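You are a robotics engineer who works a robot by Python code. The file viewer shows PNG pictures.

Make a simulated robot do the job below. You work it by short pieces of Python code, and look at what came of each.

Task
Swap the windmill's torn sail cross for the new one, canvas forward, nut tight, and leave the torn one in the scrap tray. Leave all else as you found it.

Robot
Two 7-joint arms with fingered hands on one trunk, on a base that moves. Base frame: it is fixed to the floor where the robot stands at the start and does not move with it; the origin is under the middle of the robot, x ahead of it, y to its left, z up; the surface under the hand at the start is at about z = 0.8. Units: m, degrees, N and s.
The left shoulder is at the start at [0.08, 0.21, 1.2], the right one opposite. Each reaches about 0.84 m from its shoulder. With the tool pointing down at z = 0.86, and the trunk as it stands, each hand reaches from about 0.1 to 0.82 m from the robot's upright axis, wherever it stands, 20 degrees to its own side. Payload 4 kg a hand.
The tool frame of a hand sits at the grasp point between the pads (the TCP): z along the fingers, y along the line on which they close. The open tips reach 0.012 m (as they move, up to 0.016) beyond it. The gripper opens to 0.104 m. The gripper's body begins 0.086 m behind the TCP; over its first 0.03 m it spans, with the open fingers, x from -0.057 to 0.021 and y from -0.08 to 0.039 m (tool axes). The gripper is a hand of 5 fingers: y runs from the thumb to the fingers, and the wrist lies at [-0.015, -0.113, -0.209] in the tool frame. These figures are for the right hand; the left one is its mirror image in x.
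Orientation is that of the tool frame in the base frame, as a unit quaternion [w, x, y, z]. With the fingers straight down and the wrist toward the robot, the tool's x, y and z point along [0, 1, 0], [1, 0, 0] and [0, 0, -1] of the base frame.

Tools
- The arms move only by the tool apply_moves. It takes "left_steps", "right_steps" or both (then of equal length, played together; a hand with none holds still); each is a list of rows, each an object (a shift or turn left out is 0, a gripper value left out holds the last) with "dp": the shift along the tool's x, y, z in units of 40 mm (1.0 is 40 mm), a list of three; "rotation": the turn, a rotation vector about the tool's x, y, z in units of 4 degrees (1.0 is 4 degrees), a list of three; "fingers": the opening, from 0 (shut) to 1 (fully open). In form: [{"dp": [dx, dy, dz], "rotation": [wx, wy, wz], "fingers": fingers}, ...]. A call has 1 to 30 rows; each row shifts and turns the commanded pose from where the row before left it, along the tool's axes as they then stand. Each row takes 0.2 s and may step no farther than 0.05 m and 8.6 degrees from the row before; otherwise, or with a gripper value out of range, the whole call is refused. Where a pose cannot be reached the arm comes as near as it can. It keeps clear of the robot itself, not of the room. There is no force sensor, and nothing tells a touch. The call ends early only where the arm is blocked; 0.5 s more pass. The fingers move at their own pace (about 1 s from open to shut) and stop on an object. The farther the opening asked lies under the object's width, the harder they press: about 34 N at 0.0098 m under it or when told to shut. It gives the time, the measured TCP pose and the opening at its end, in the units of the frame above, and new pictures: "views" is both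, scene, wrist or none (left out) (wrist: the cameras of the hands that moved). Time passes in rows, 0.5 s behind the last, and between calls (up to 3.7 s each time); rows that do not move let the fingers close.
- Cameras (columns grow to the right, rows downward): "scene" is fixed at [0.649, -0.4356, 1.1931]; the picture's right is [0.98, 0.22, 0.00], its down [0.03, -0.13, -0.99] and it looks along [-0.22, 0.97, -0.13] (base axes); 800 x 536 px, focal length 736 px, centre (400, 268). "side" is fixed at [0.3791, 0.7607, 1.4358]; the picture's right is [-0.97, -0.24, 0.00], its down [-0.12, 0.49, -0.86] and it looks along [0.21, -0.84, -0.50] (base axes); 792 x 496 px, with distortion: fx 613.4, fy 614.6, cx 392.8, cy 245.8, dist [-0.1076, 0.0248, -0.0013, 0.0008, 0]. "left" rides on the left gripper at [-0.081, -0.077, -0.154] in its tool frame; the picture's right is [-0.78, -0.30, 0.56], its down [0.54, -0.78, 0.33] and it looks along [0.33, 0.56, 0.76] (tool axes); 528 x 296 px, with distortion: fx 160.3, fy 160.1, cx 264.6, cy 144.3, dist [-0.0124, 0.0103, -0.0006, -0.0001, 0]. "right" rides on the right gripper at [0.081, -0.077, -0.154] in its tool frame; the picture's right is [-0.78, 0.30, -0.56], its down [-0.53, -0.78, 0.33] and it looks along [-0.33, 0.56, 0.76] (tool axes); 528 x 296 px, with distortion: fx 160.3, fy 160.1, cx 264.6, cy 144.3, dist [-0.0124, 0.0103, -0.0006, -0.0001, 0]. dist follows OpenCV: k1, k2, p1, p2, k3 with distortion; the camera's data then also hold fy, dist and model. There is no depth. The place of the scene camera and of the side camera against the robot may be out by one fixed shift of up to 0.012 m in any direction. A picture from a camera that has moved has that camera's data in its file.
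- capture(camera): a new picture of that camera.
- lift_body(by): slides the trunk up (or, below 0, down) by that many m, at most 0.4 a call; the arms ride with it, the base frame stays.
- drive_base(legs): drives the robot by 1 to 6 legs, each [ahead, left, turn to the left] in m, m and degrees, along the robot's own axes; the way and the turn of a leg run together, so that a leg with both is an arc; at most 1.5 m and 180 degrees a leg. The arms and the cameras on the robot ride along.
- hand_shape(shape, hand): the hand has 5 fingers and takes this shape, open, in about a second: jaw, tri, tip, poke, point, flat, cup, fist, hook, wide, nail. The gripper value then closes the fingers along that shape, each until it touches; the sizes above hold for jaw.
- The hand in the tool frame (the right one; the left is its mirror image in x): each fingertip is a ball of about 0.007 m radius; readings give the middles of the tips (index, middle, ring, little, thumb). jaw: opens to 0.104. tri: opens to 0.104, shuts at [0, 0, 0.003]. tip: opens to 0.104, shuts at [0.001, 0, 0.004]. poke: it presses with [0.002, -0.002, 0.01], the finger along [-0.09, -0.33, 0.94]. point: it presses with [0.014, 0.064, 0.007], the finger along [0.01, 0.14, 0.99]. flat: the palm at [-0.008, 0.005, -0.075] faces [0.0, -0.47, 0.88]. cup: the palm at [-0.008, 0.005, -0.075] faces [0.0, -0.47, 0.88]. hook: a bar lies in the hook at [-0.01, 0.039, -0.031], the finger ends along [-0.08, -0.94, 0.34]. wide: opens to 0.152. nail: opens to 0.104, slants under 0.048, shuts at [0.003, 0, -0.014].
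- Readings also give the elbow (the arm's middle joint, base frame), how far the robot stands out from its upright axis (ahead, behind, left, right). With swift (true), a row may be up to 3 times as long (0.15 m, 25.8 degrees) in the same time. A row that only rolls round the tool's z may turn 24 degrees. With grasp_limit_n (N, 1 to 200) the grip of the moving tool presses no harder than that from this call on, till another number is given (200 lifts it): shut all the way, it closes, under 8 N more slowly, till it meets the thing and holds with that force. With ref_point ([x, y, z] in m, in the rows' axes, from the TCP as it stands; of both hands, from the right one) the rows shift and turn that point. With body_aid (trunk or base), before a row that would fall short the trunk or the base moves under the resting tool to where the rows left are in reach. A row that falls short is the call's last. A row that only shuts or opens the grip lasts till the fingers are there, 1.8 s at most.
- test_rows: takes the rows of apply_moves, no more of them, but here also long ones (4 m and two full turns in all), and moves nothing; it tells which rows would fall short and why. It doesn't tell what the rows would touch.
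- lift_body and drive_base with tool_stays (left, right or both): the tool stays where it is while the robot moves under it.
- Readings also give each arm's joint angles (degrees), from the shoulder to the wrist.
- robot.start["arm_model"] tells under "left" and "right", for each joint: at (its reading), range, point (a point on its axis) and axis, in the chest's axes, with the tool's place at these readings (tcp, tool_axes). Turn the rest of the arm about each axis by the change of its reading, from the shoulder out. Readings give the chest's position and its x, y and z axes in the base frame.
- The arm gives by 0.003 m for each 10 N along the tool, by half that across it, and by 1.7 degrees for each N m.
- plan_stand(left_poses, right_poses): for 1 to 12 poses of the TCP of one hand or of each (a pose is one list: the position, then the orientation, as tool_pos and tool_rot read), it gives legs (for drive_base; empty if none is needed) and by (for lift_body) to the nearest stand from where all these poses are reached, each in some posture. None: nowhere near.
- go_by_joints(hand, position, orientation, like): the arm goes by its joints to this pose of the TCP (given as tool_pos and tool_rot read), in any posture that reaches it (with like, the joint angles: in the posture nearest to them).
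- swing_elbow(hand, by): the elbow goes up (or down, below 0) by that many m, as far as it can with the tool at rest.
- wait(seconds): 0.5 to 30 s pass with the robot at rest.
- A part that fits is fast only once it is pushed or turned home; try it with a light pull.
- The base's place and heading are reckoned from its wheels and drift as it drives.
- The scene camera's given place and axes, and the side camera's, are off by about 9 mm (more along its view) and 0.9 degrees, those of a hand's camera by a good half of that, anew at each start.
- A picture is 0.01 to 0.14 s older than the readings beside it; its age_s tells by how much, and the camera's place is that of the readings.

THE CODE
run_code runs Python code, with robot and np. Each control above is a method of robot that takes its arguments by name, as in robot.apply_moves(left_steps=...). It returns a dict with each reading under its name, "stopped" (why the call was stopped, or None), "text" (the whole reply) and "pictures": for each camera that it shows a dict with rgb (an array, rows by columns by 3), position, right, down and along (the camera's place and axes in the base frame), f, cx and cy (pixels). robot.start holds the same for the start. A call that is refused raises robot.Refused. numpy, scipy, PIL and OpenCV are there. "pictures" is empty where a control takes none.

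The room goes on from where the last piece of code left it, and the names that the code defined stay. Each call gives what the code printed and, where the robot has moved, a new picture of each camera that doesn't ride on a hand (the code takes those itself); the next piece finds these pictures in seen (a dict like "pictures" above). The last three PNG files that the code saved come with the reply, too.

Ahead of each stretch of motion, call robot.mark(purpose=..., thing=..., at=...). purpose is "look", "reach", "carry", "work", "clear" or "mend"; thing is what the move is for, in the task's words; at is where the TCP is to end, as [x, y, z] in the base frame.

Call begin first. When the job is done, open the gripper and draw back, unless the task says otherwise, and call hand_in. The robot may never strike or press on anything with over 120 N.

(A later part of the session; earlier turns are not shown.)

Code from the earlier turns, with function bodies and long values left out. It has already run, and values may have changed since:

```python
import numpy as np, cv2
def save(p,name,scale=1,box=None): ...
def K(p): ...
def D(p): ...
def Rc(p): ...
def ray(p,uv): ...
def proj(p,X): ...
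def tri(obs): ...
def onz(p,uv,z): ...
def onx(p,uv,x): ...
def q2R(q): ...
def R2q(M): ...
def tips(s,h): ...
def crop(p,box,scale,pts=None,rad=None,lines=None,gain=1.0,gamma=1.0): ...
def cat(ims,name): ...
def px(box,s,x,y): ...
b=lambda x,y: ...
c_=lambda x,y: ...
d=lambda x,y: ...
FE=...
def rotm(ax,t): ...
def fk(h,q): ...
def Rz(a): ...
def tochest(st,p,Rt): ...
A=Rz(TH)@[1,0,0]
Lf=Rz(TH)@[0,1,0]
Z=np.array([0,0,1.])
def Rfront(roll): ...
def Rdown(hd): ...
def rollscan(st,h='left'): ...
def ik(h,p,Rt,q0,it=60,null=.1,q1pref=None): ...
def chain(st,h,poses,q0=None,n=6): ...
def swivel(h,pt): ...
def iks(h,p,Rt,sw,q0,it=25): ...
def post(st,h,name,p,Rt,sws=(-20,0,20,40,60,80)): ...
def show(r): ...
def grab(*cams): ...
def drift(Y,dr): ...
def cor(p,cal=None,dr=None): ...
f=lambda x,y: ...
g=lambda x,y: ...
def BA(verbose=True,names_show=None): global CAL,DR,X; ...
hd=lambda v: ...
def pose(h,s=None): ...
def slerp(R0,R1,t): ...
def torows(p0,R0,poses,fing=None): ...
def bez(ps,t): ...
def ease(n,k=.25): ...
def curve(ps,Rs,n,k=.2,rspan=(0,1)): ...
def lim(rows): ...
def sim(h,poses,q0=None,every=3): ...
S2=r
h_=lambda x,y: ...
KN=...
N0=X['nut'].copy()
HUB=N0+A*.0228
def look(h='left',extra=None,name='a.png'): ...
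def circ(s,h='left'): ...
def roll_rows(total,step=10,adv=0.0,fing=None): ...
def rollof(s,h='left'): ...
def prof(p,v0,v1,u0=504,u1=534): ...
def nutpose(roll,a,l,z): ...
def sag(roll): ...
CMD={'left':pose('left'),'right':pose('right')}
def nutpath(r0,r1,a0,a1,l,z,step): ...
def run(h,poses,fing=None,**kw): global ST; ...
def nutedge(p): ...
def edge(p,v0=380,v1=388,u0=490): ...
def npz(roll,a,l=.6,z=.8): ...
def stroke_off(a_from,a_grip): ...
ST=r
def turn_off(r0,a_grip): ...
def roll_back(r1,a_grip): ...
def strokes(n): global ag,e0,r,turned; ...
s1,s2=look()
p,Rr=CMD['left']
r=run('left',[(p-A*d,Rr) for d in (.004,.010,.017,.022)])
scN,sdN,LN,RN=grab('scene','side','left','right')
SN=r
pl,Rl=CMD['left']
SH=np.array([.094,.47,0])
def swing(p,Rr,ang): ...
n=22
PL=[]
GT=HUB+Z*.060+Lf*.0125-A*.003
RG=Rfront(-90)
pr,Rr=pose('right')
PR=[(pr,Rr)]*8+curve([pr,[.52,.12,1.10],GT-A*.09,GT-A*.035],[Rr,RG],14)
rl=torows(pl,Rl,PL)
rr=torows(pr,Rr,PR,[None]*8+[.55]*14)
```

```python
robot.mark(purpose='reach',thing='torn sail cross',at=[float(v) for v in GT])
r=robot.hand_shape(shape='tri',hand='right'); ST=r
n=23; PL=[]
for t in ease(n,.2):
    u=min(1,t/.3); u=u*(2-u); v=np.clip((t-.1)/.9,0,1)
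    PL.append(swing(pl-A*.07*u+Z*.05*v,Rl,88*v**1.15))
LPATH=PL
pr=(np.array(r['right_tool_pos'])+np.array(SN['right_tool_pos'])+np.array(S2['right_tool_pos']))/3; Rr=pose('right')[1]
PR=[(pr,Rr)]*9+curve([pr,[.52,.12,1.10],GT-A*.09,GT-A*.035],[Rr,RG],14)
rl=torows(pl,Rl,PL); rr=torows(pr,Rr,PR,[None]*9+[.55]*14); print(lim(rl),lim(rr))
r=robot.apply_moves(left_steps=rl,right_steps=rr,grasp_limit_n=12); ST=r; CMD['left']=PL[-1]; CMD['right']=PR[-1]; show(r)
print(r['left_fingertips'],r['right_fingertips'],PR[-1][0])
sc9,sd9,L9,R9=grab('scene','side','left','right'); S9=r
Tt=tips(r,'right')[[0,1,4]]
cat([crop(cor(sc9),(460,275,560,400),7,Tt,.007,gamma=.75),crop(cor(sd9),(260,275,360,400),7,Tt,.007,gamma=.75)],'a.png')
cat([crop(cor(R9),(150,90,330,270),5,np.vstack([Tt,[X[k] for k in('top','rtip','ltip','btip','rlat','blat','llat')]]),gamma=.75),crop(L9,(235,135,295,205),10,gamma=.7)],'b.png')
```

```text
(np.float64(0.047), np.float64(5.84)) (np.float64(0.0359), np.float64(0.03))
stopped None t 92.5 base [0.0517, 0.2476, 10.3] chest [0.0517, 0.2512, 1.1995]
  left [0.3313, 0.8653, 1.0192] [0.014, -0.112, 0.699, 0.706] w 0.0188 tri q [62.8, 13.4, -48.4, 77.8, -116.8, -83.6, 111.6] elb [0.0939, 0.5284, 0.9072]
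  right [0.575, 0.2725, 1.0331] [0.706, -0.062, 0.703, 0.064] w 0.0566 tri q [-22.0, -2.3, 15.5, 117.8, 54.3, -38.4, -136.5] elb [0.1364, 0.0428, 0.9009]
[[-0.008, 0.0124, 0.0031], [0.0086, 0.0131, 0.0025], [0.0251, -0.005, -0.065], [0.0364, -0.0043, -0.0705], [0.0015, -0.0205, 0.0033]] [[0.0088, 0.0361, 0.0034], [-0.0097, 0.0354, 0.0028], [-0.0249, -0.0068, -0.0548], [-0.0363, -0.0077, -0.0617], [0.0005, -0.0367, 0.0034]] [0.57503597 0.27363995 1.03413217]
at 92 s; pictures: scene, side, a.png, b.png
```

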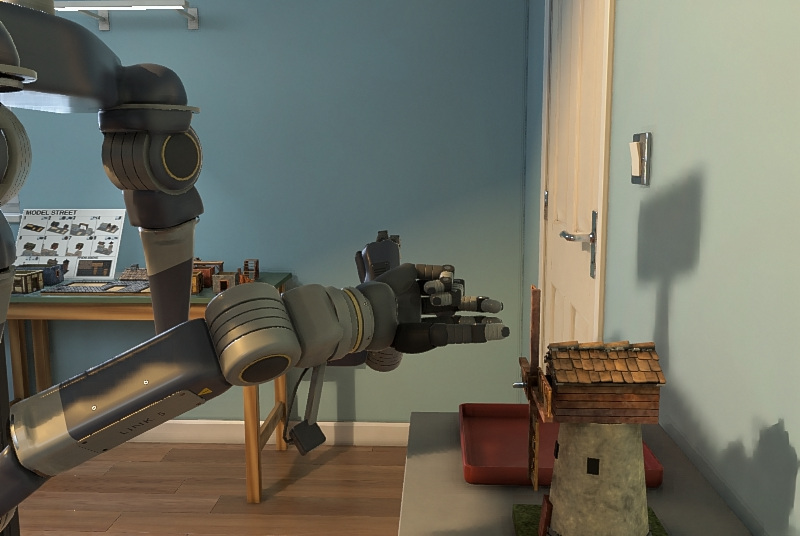

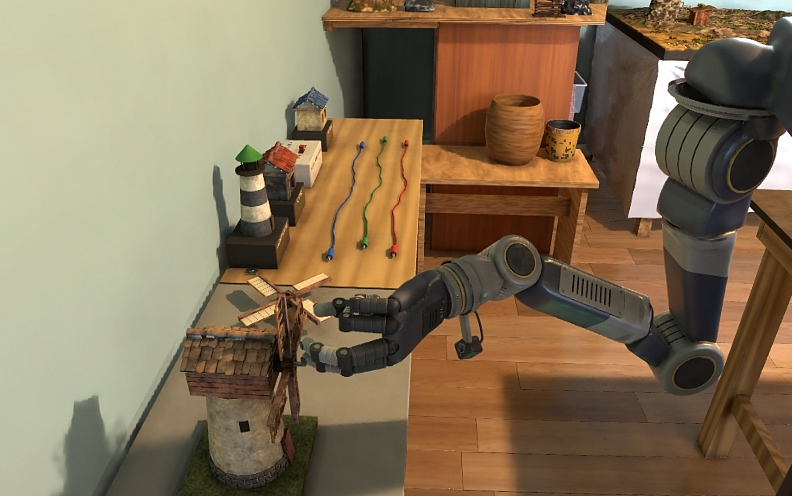

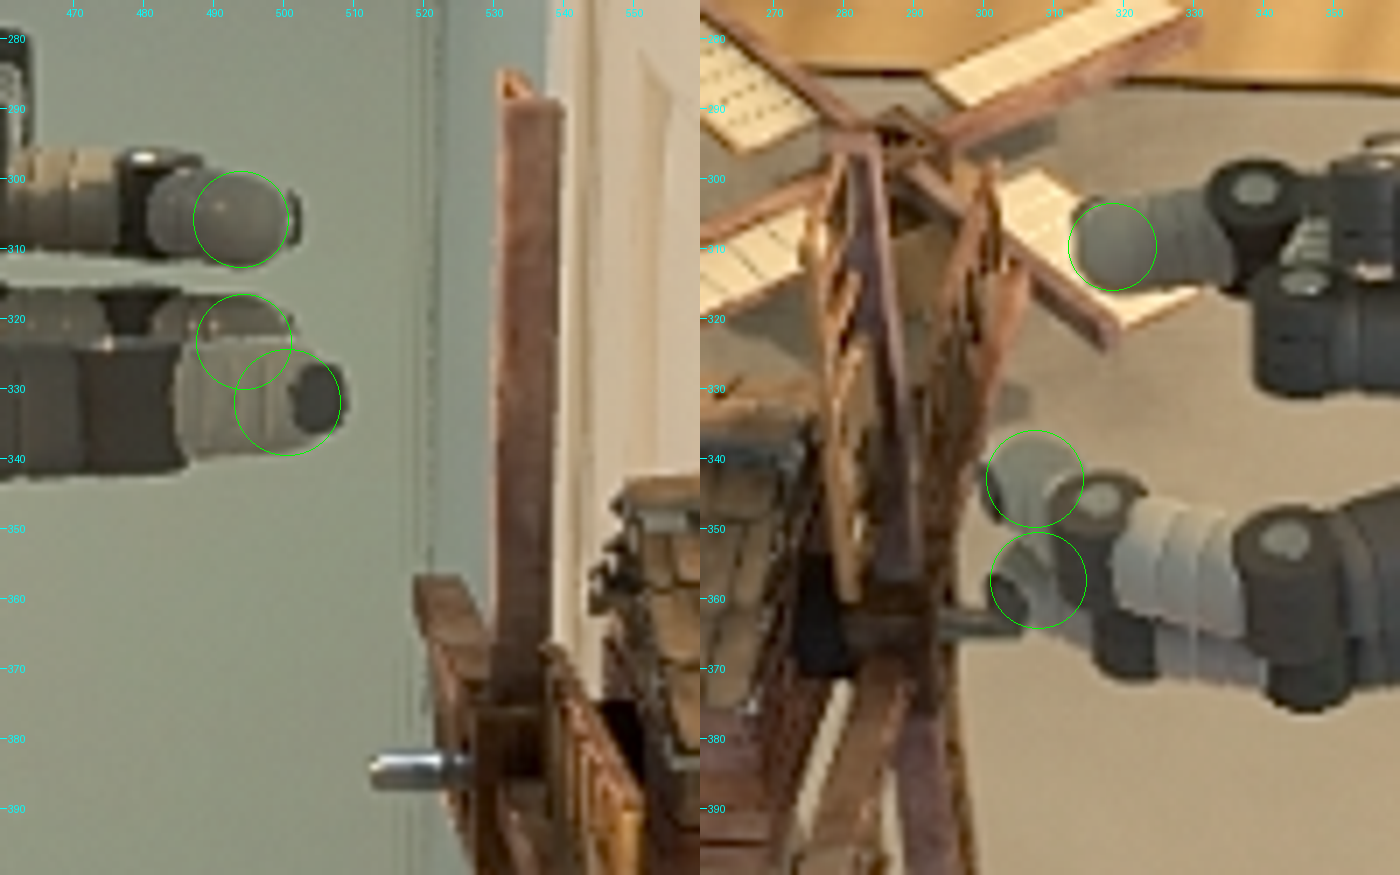

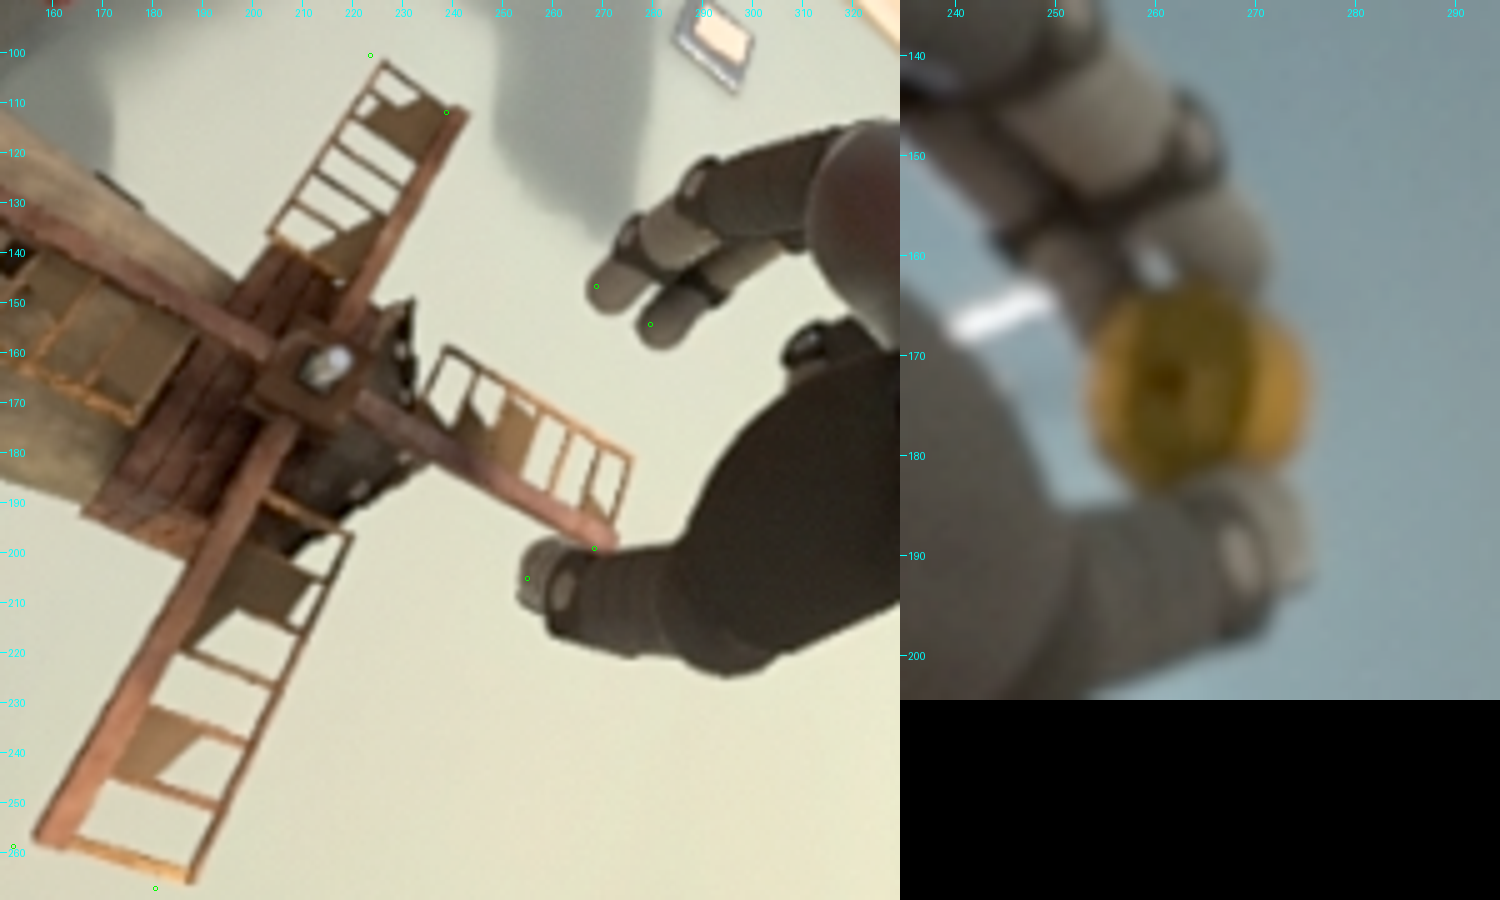

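```python
k_=lambda x,y:(R9,px((150,90),5,x,y))
FE['top']+=[k_(612,548)]; FE['ltip']+=[k_(455,112)]; FE['llat']+=[k_(383,62)]; FE['rtip']+=[k_(52,843)]; FE['rlat']+=[k_(193,882)]
FE['stud']=[(scN,(512.6,384.6)),(sdN,(305.6,363.2)),(LN,(275.2,177.8)),k_(338,358)]
FE['tlat']=[k_(633,457),(sc9,(533,284.7)),h_(781,950)]
T9=tips(S9,'right')
KN+=[(R9,px((150,90),5,610,289),T9[0],False),(R9,px((150,90),5,662,325),T9[1],False),(sc9,px((460,275),7,241,219),T9[1],False),(sd9,px((260,275),7,1115-700,245),T9[4],False)]
BA(names_show=['nut','stud','top','tlat','rtip','rlat','ltip','llat','btip','nhub'])
mf=lambda Y:(np.array([(Y-N0)@A,(Y-N0)@Lf,(Y-N0)[2]])*1000).round(1)
for n_ in ['nut','stud','top','tlat','rtip','rlat','ltip','llat','btip']: print(n_,mf(X[n_]))
print('GT',mf(GT))
```

```text
scene [ 0.88  0.2  -0.33] [-4.4  0.2  4. ]
side [-0.48 -0.69 -0.14] [ 1.5  1.9 -4.7]
left [-0.09 -0.02 -0.16] [ 1.2  1.9 -8.8]
right [ 0.4  -0.19  0.1 ] [-8.4 -1.5  0.2]
drift [0.0003 0.0026] 0.11
[(('top', 'left'), [-0.2, -1.5]), (('rtip', 'scene'), [-1.0, -0.9]), (('rtip', 'right'), [1.3, -0.2]), (('btip', 'right'), [0.4, -1.7]), (('rlat', 'scene'), [-0.1, -1.4]), (('blat', 'right'), [0.4, 1.3]), (('gFL', 'scene'), [-0.2, 1.4]), (('gFL', 'left'), [1.4, 3.5]), (('gFR', 'left'), [-0.2, -1.6]), (('trayFR', 'scene'), [1.8, -0.1]), (('trayFR', 'right'), [0.2, 1.2]), (('trayFR', 'left'), [0.4, 1.5]), ((0, 'scene'), [-1.3, 0.6]), ((10, 'left'), [-0.9, -3.6]), ((11, 'right'), [1.3, 0.6]), ((13, 'right'), [1.5, -0.1]), ((14, 'right'), [2.8, -0.1]), ((25, 'left'), [0.6, 1.1])]
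nut [0.5917 0.2648 0.975 ]
stud [0.5942 0.2652 0.9752]
top [0.6141 0.268  1.0691]
tlat [0.6104 0.2955 1.0687]
rtip [0.6301 0.1759 0.9748]
rlat [0.6311 0.176  1.0005]
ltip [0.5978 0.3618 0.975 ]
llat [0.5979 0.3621 0.9484]
btip [0.6135 0.2692 0.8778]
nhub [ 0.7469 -0.0368  0.847 ]
nut [-0.3  0.9  0.9]
stud [2.2 0.9 1.1]
top [22.3  0.1 95. ]
tlat [23.4 27.9 94.6]
rtip [ 22.  -93.4   0.7]
rlat [ 23.  -93.4  26.3]
ltip [22.6 95.4  0.9]
llat [ 22.7  95.6 -25.7]
btip [ 21.9   1.4 -96.3]
GT [19.8 12.5 60. ]
at 92 s; pictures: none, as the robot has not moved
```

```python
GT=N0+A*.0200+Lf*.0130+Z*.061
p,Rr=CMD['right']; p=(p+pose('right')[0])/2; CMD['right']=(p,Rr)
r=run('right',curve([p,GT],[Rr,RG],4)); print(mf(pose('right')[0]))
def look2(name='a.png',h='right'):
    s1,s2=grab('scene','side'); Tt=tips(ST,h)[[0,1,4]]
    cat([crop(cor(s1),(470,275,570,400),7,Tt,.007,gamma=.75),crop(cor(s2),(250,275,350,400),7,Tt,.007,gamma=.75)],name); return s1,s2
s1,s2=look2()
Rq,=grab('right'); crop(Rq,(150,90,330,270),5,gamma=.75).save('b.png')
```

```text
[20.8 13.8 62.6]
at 94 s; pictures: scene, side, a.png, b.png
```

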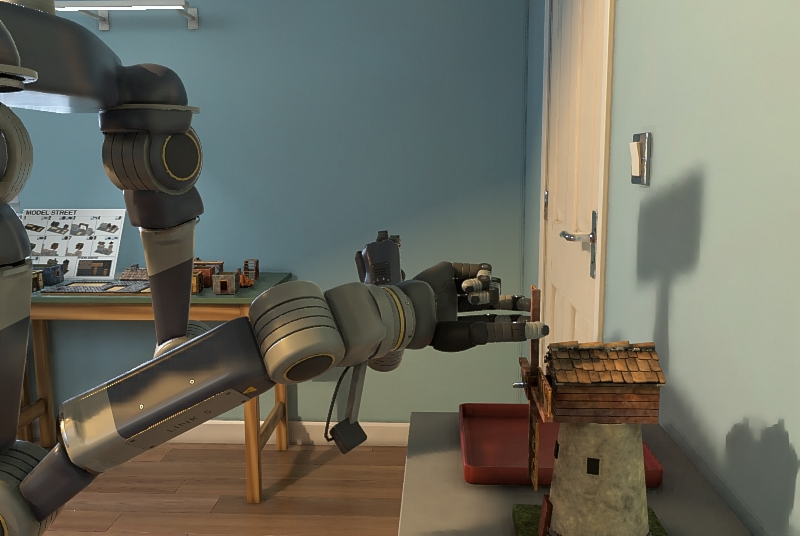

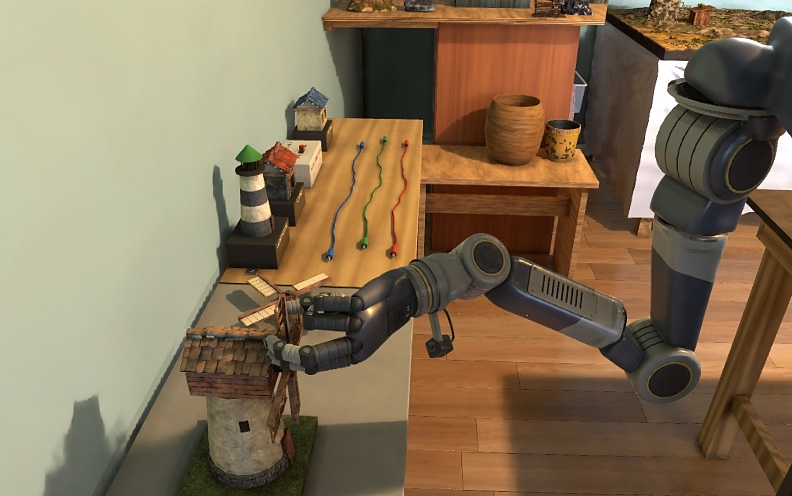

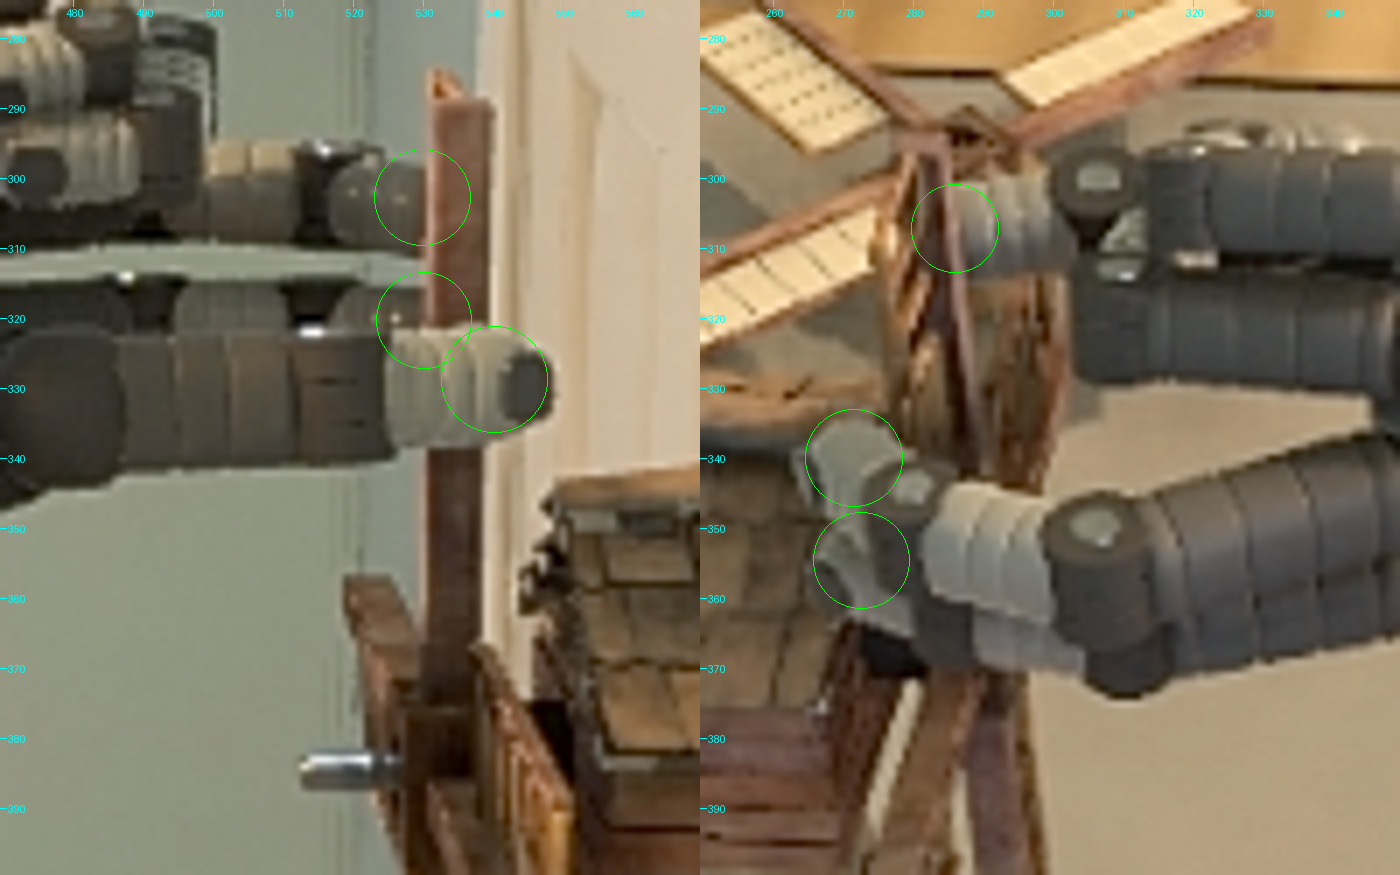

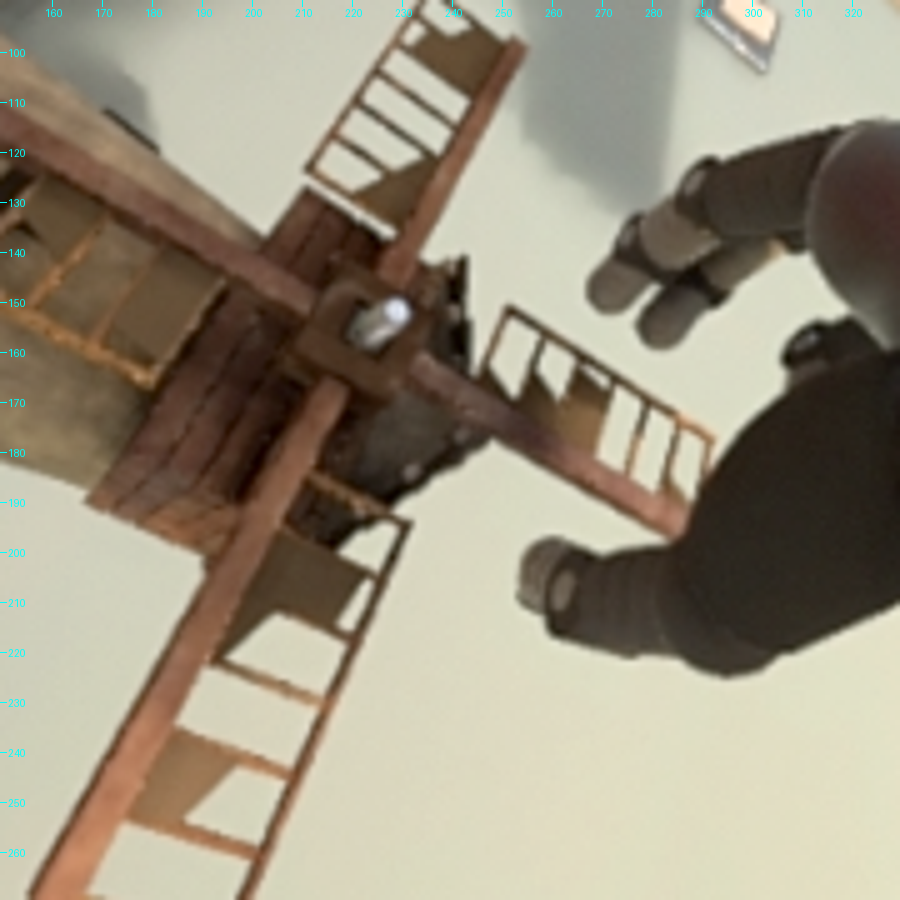

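```python
p,Rr=CMD['right']; q=(p-A*.0013-Lf*.0005,Rr)
r=run('right',[q,q],[None,0.0],grasp_limit_n=12); show(r); print(mf(pose('right')[0]),r['right_fingertips'])
scG,sdG=look2(); SG=r
RGp,=grab('right'); crop(RGp,(150,90,330,270),5,gamma=.75).save('b.png')
```

```text
stopped None t 95.6 base [0.0517, 0.2476, 10.3] chest [0.0519, 0.2514, 1.1995]
  left [0.3313, 0.8655, 1.019] [0.014, -0.113, 0.7, 0.705] w 0.0192 tri q [62.8, 13.4, -48.4, 77.8, -116.9, -83.6, 111.6] elb [0.0939, 0.5284, 0.9072]
  right [0.6072, 0.281, 1.036] [0.705, -0.062, 0.703, 0.065] w 0.0231 tri q [-20.9, 4.8, 16.1, 111.7, 54.2, -40.8, -137.7] elb [0.1693, 0.0666, 0.8984]
[17.8 14.2 61.9] [[0.0093, 0.0172, 0.0048], [-0.0095, 0.0177, 0.0044], [-0.0254, -0.0066, -0.056], [-0.0359, -0.0081, -0.0638], [0.0006, -0.024, 0.003]]
at 96 s; pictures: scene, side, a.png, b.png
```

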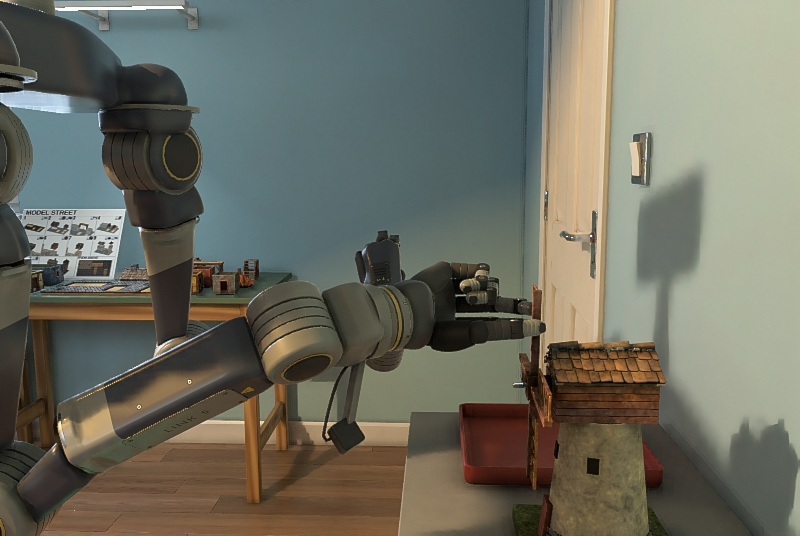

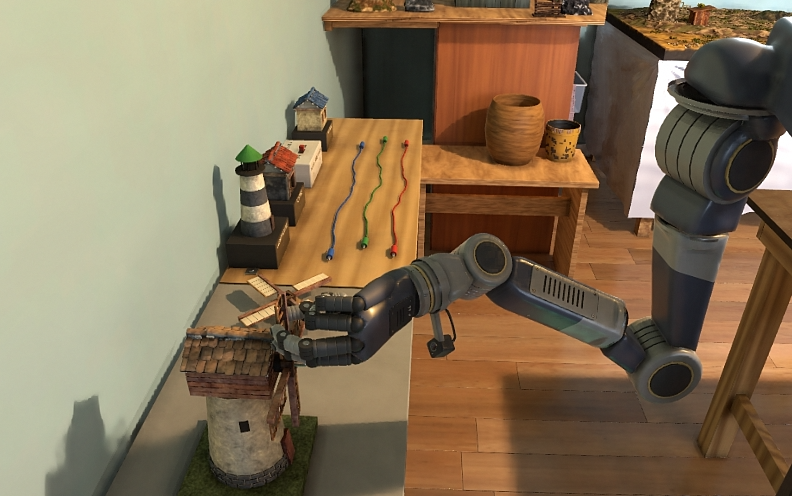

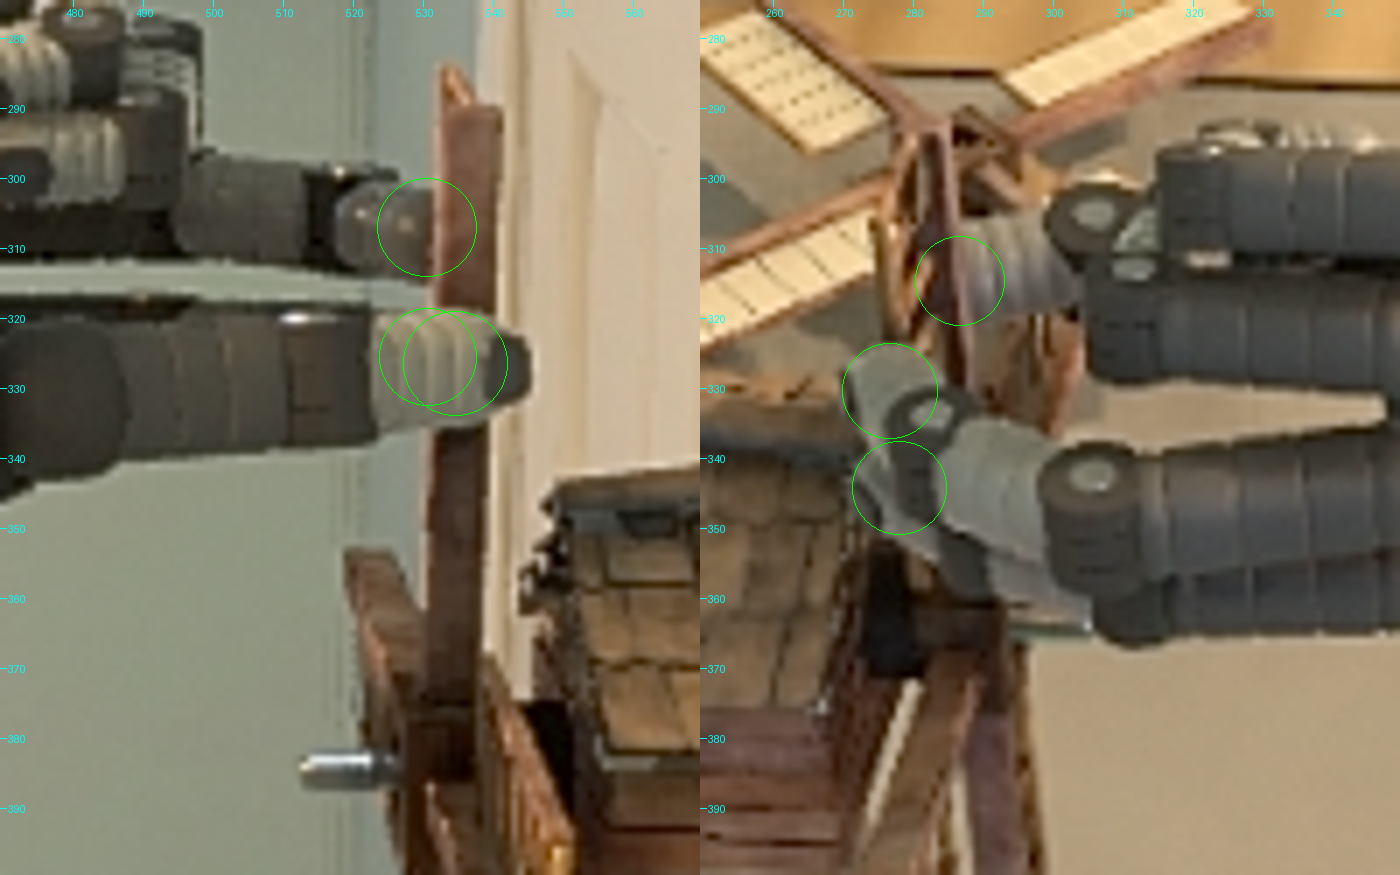

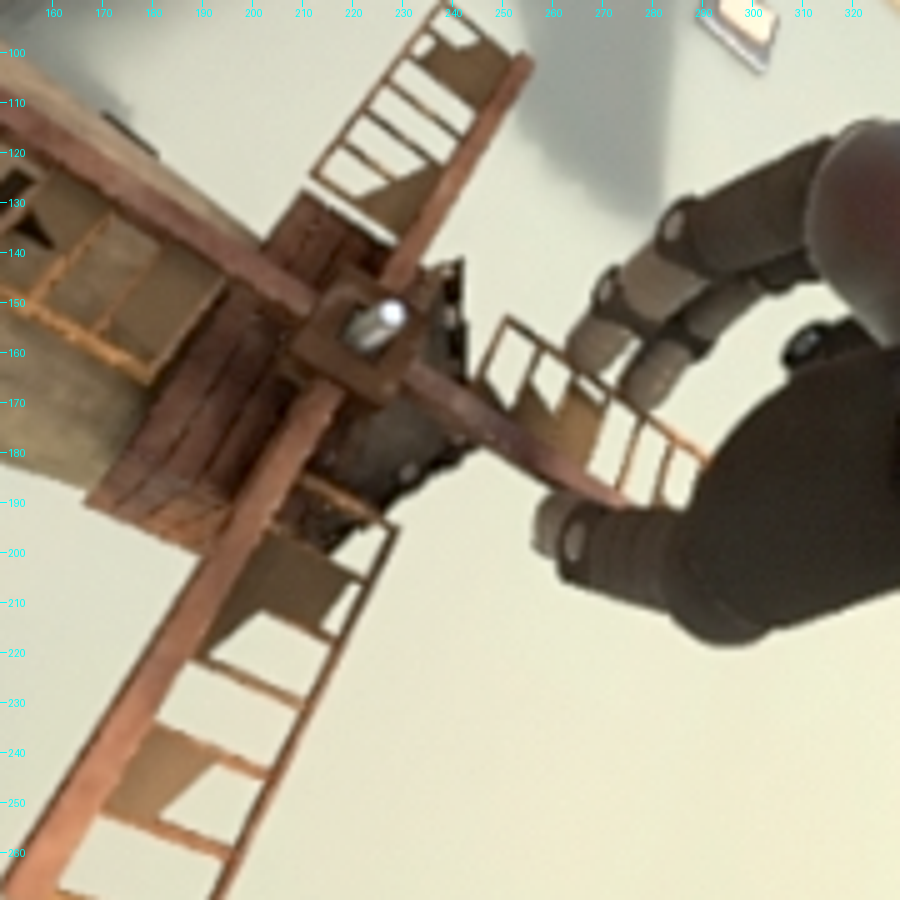

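```python
p,Rr=CMD['right']
robot.mark(purpose='work',thing='pull the torn sail cross off the shaft',at=[float(v) for v in p-A*.045])
r=run('right',[(p+Lf*.001-A*d,Rr) for d in (.002,.006,.011,.017,.024,.032,.040,.045)]); show(r); print(mf(pose('right')[0]),r['right_fingertips'])
scO,sdO,RO=grab('scene','side','right'); SO=r
cat([crop(scO,(460,275,570,500),5,gamma=.7),crop(scO,(505,360,565,410),10,gamma=.6),crop(sdO,(265,340,325,390),10,gamma=.6)],'a.png')
cat([crop(RO,(150,90,330,270),5,gamma=.75),crop(RO,(195,135,245,185),14,gamma=.6)],'b.png')
```

```text
stopped None t 97.6 base [0.0517, 0.2476, 10.3] chest [0.0516, 0.2512, 1.1995]
  left [0.3313, 0.8653, 1.0191] [0.013, -0.113, 0.7, 0.705] w 0.0201 tri q [62.8, 13.4, -48.4, 77.8, -116.8, -83.6, 111.6] elb [0.0898, 0.5286, 0.9049]
  right [0.5649, 0.2728, 1.035] [0.705, -0.062, 0.703, 0.065] w 0.0226 tri q [-22.1, -4.2, 14.5, 119.7, 53.3, -37.5, -135.3] elb [0.1291, 0.0405, 0.9005]
[-25.3  13.4  60.9] [[0.0087, 0.0174, 0.0046], [-0.008, 0.0173, 0.0037], [-0.0246, -0.0048, -0.0647], [-0.0367, -0.006, -0.0714], [0.0003, -0.023, 0.0035]]
at 98 s; pictures: scene, side, a.png, b.png
```

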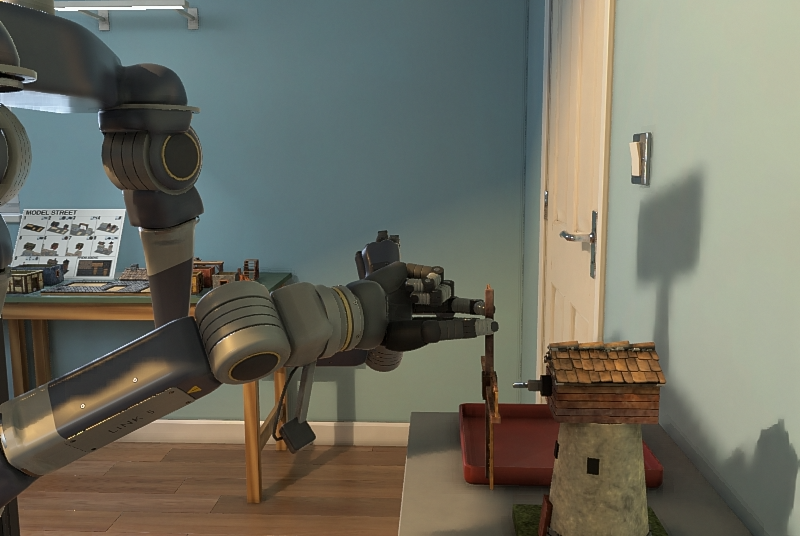

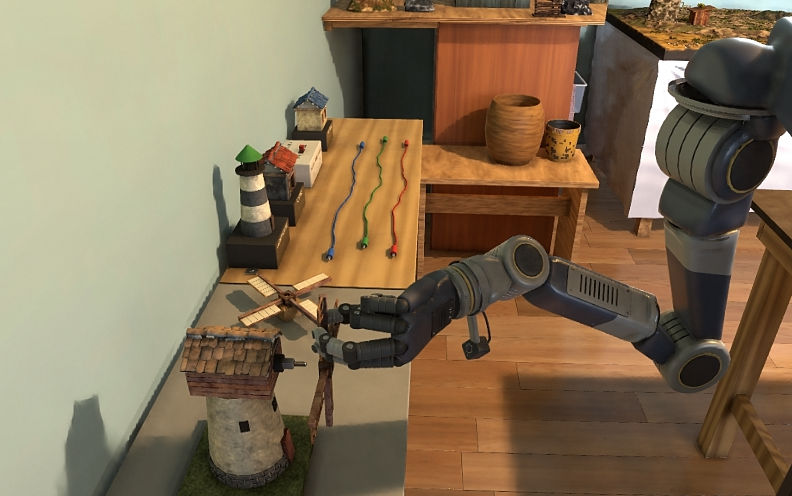

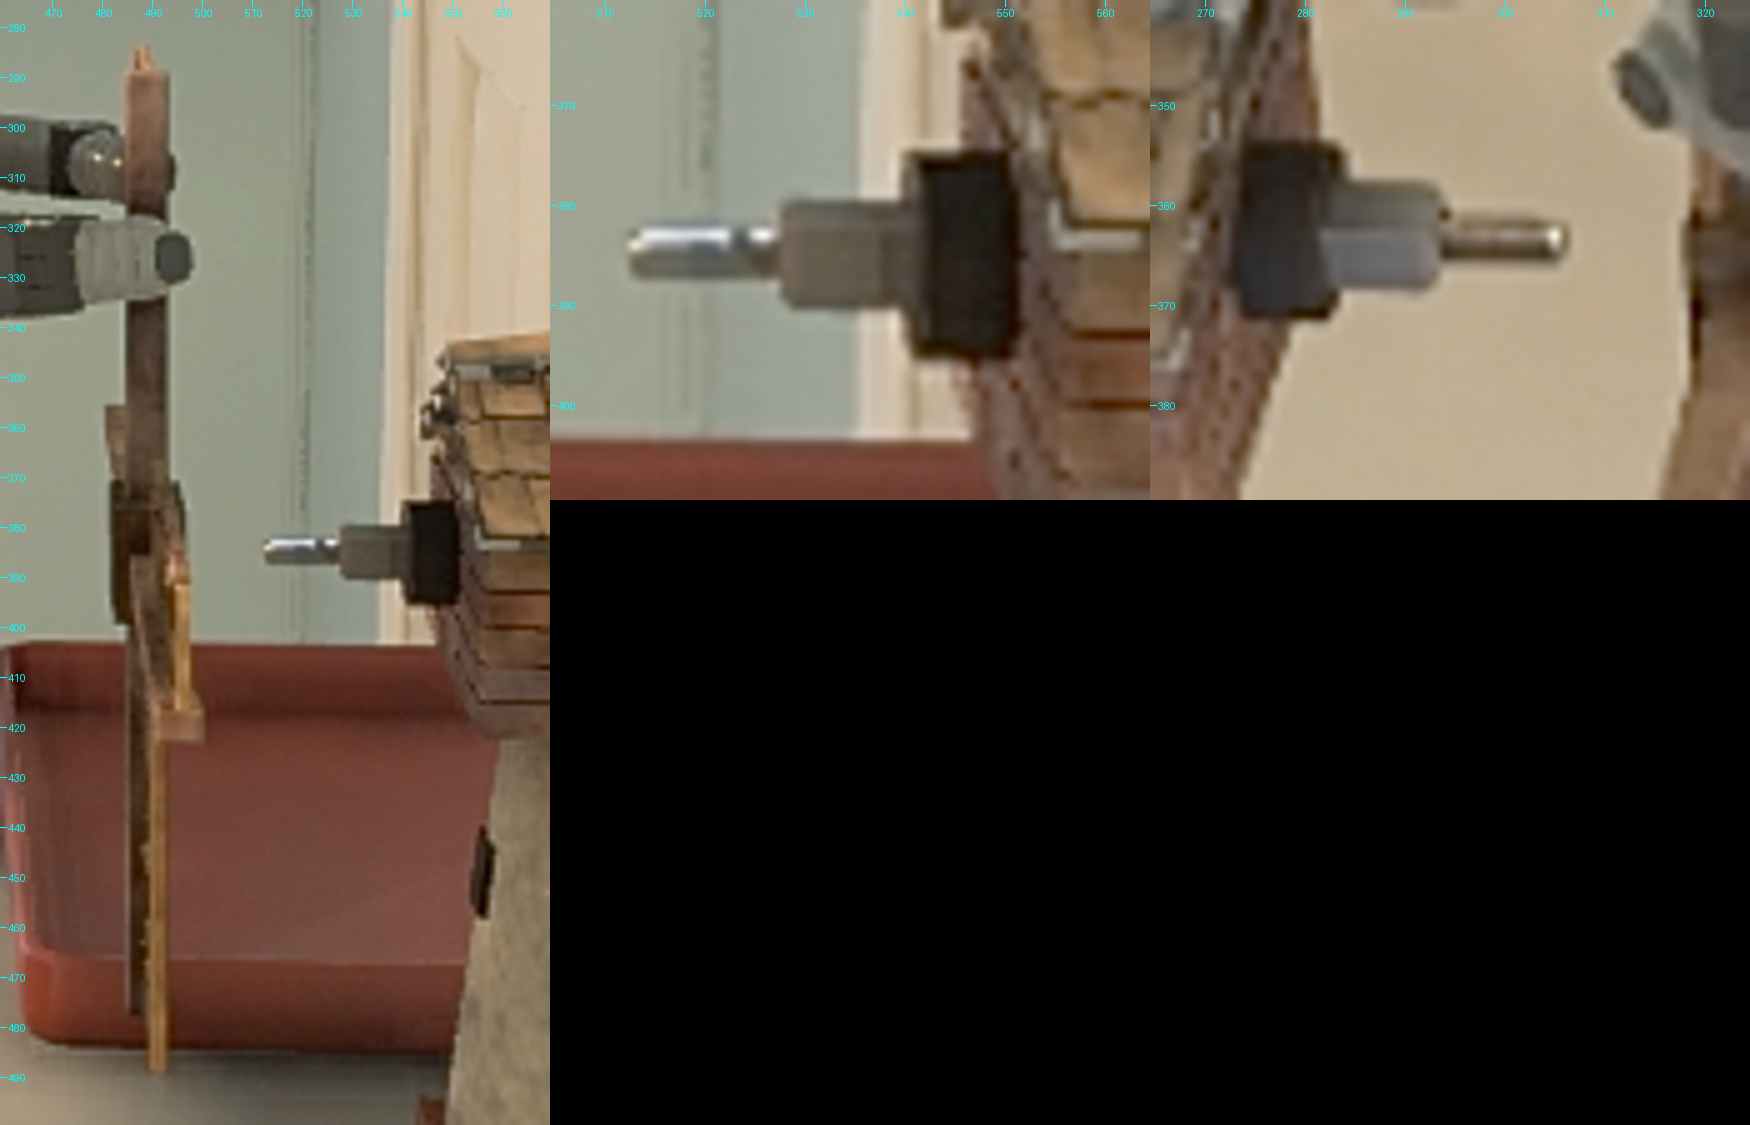

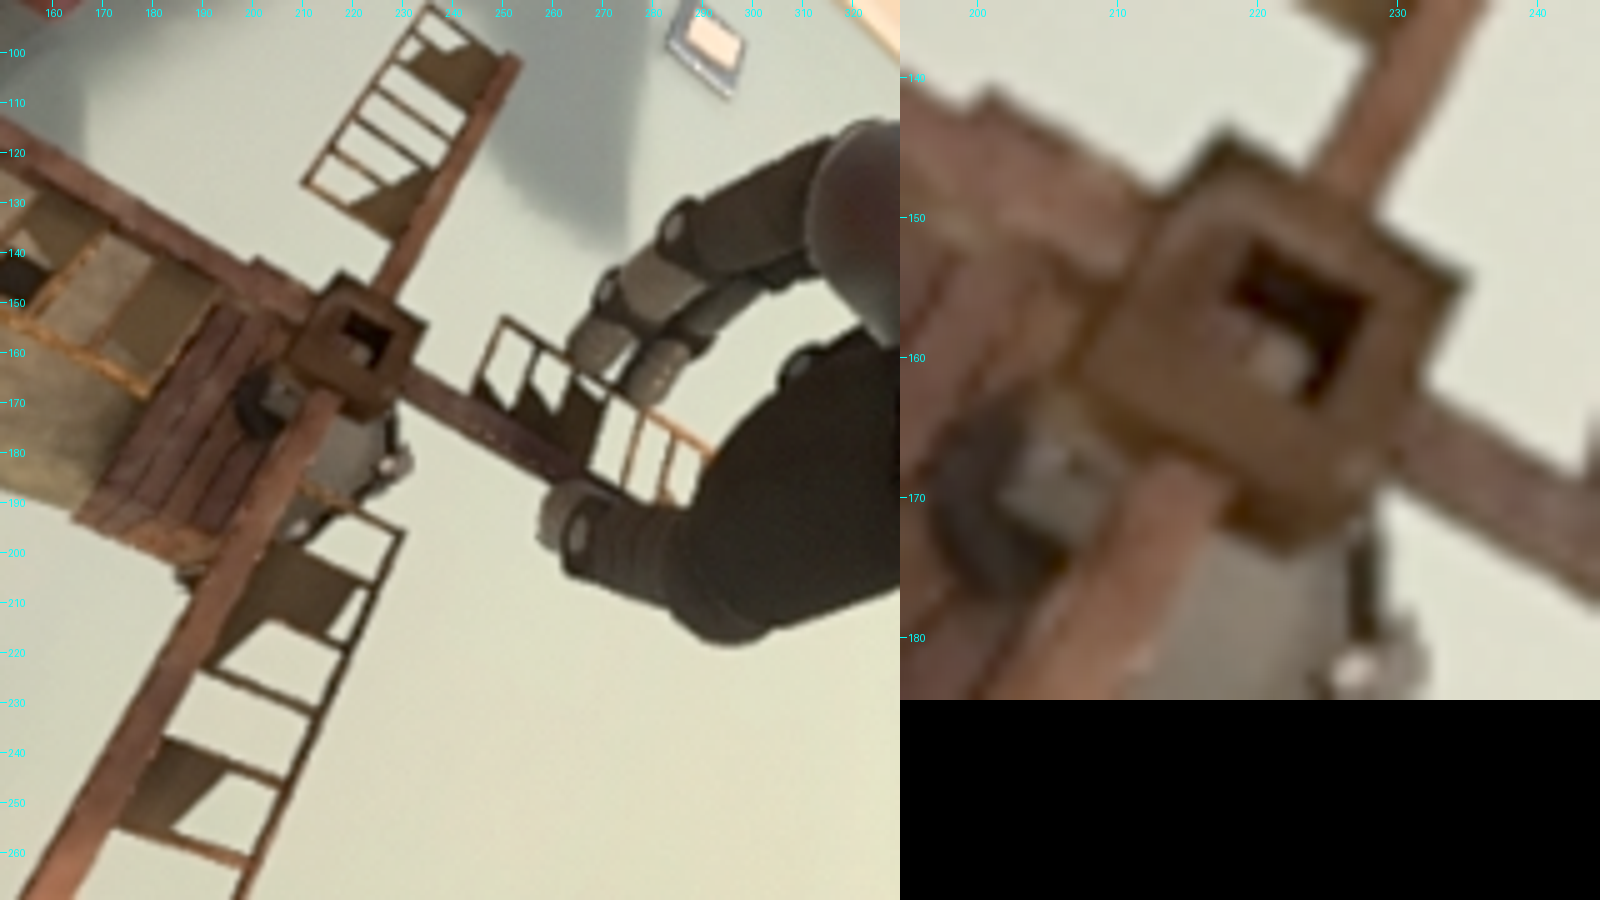

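```python
HT=np.array([.0605,-.0135,.004])   # hub centre in the right tool frame
def crosspts(HT):
    out=[]
    for k in range(4):
        M=Rz(90*k)
        for rr_ in (.03,.06,.095):
            for w in(-.003,.028): out.append(HT+M@np.array([-rr_,w,0]))
    return np.array(out)
def sdbox(Y,c,hs):
    q=np.abs(np.stack([(Y-N0)@A,(Y-N0)@Lf,Y[:,2]],1)-c)-hs
    return np.linalg.norm(np.maximum(q,0),axis=1)+np.minimum(q.max(1),0)
def clear(Y):
    Y=np.atleast_2d(Y)
    return {'mill':np.minimum.reduce([sdbox(Y,[.087,0,.978],[.054,.043,.042]),sdbox(Y,[.087,0,.87],[.055,.055,.07]),sdbox(Y,[.018,0,.975],[.016,.006,.006]),sdbox(Y,[.087,0,.807],[.076,.076,.008])]),
            'table':sdbox(Y,[.07,0,.775],[.19,.8,.025]),'wall':.26-(Y-N0)@A}
HAND=[((0,0,0),.012),((0,.035,0),.01),((0,-.035,0),.01),((0,.035,-.04),.025),((-.03,.02,-.06),.03),((0,-.035,-.05),.02),((-.015,-.02,-.10),.045),((-.015,-.06,-.14),.045),((-.015,-.113,-.209),.055),((.081,-.077,-.154),.03)]
def check(h,poses,held=None,q0=None,every=2):
    st=(ST['chest position'][0],ST['chest position'][1],ST['robot x, y, heading'][2],ST['chest position'][2])
    q=np.array(ST[h+'_joint angles'] if q0 is None else q0,float); sg=np.array([1 if h=='right' else -1,1,1])
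    for i,(p,Rt) in enumerate(poses):
        q,e,pt=ik(h,*tochest(st,p,Rt),q,12,null=.03); W=lambda v:(Rz(st[2])@v+[st[0],st[1],st[3]])
        Y=np.array([p+Rt@(np.array(c)*sg) for c,_ in HAND]+[W(pt[3])*t+W(pt[5])*(1-t) for t in(.25,.5,.75,1)]); rad=np.array([r_ for _,r_ in HAND]+[.05,.05,.05,.065])
        c=clear(Y); s='hand '+' '.join('%s %.3f'%(k,(v-rad).min()) for k,v in c.items())
        if held is not None:
            Yh=p+held@Rt.T; c=clear(Yh); s+=' | held '+' '.join('%s %.3f'%(k,v.min()) for k,v in c.items())+' body %.2f'%np.hypot(Yh[:,0]-st[0],Yh[:,1]-st[1]).min()
        if i%every==every-1 or i==len(poses)-1: print(i,p.round(3),q.round(0),'e%.3f'%e,s)
    return q
TC=np.mean([X[k] for k in('trayFR','trayBR','trayFL','trayBL')],0); print(TC)
RT=Rdown(18); PT=np.array([TC[0],TC[1],0])-RT@HT; PT[2]=.8175
p,Rr=CMD['right']
PR=curve([p,[.50,.31,1.035],[.56,.45,1.0],PT+Z*.10,PT+Z*.04],[Rr,RT],24,rspan=(0,.85))
check('right',PR+[(PT,RT)],crosspts(HT)); rr=torows(p,Rr,PR); print(lim(rr))
print(robot.test_rows(right_steps=torows(p,Rr,PR+[(PT,RT)]))['text'])
```

```text
[0.62444345 0.54599684 0.82262802]
1 [0.558 0.277 1.035] [ -29.   -5.   17.  121.   43.  -35. -124.] e0.000 hand mill 0.053 table 0.143 wall 0.280 | held mill 0.037 table 0.078 wall 0.286 body 0.51
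3 [0.546 0.291 1.033] [-36.  -4.  15. 123.  17. -33. -93.] e0.000 hand mill 0.057 table 0.161 wall 0.286 | held mill 0.051 table 0.075 wall 0.290 body 0.48
5 [0.54  0.319 1.027] [-39.   2.   6. 121. -14. -42. -57.] e0.000 hand mill 0.061 table 0.182 wall 0.282 | held mill 0.066 table 0.073 wall 0.286 body 0.45
7 [0.544 0.352 1.016] [-33.  12.  -8. 115. -28. -55. -34.] e0.000 hand mill 0.071 table 0.195 wall 0.267 | held mill 0.064 table 0.073 wall 0.271 body 0.44
9 [0.557 0.386 1.001] [-24.  24. -25. 104. -30. -67. -14.] e0.000 hand mill 0.078 table 0.180 wall 0.243 | held mill 0.064 table 0.075 wall 0.245 body 0.44
11 [0.575 0.417 0.981] [-25.  34. -26.  92. -26. -74.   1.] e0.000 hand mill 0.086 table 0.161 wall 0.215 | held mill 0.077 table 0.079 wall 0.212 body 0.45
13 [0.597 0.445 0.959] [-29.  42. -21.  79. -22. -75.  12.] e0.000 hand mill 0.099 table 0.140 wall 0.185 | held mill 0.088 table 0.083 wall 0.175 body 0.47
15 [0.619 0.466 0.934] [-31.  49. -15.  64. -18. -74.  21.] e0.000 hand mill 0.103 table 0.118 wall 0.150 | held mill 0.102 table 0.087 wall 0.139 body 0.50
17 [0.638 0.482 0.907] [-32.  56. -10.  50. -14. -71.  29.] e0.000 hand mill 0.103 table 0.095 wall 0.120 | held mill 0.114 table 0.090 wall 0.108 body 0.52
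19 [0.651 0.49  0.881] [-32.  59.  -8.  38. -12. -66.  32.] e0.000 hand mill 0.100 table 0.069 wall 0.103 | held mill 0.118 table 0.077 wall 0.090 body 0.54
21 [0.656 0.492 0.864] [-32.  60.  -8.  34. -12. -62.  33.] e0.000 hand mill 0.095 table 0.052 wall 0.098 | held mill 0.111 table 0.060 wall 0.085 body 0.55
23 [0.656 0.493 0.858] [-32.  60.  -8.  33. -13. -61.  34.] e0.000 hand mill 0.093 table 0.046 wall 0.098 | held mill 0.109 table 0.054 wall 0.085 body 0.55
24 [0.656 0.493 0.818] [-33.  59.  -9.  27. -14. -54.  36.] e0.000 hand mill 0.089 table 0.005 wall 0.098 | held mill 0.102 table 0.013 wall 0.085 body 0.55
(np.float64(0.0209), np.float64(6.92))
every row is in reach
right fingertips at the last pose, as now bent (base frame): [[0.671, 0.506, 0.813], [0.675, 0.491, 0.814], [0.66, 0.468, 0.883], [0.662, 0.456, 0.889], [0.635, 0.486, 0.815]]
at 98 s; pictures: scene, side
```

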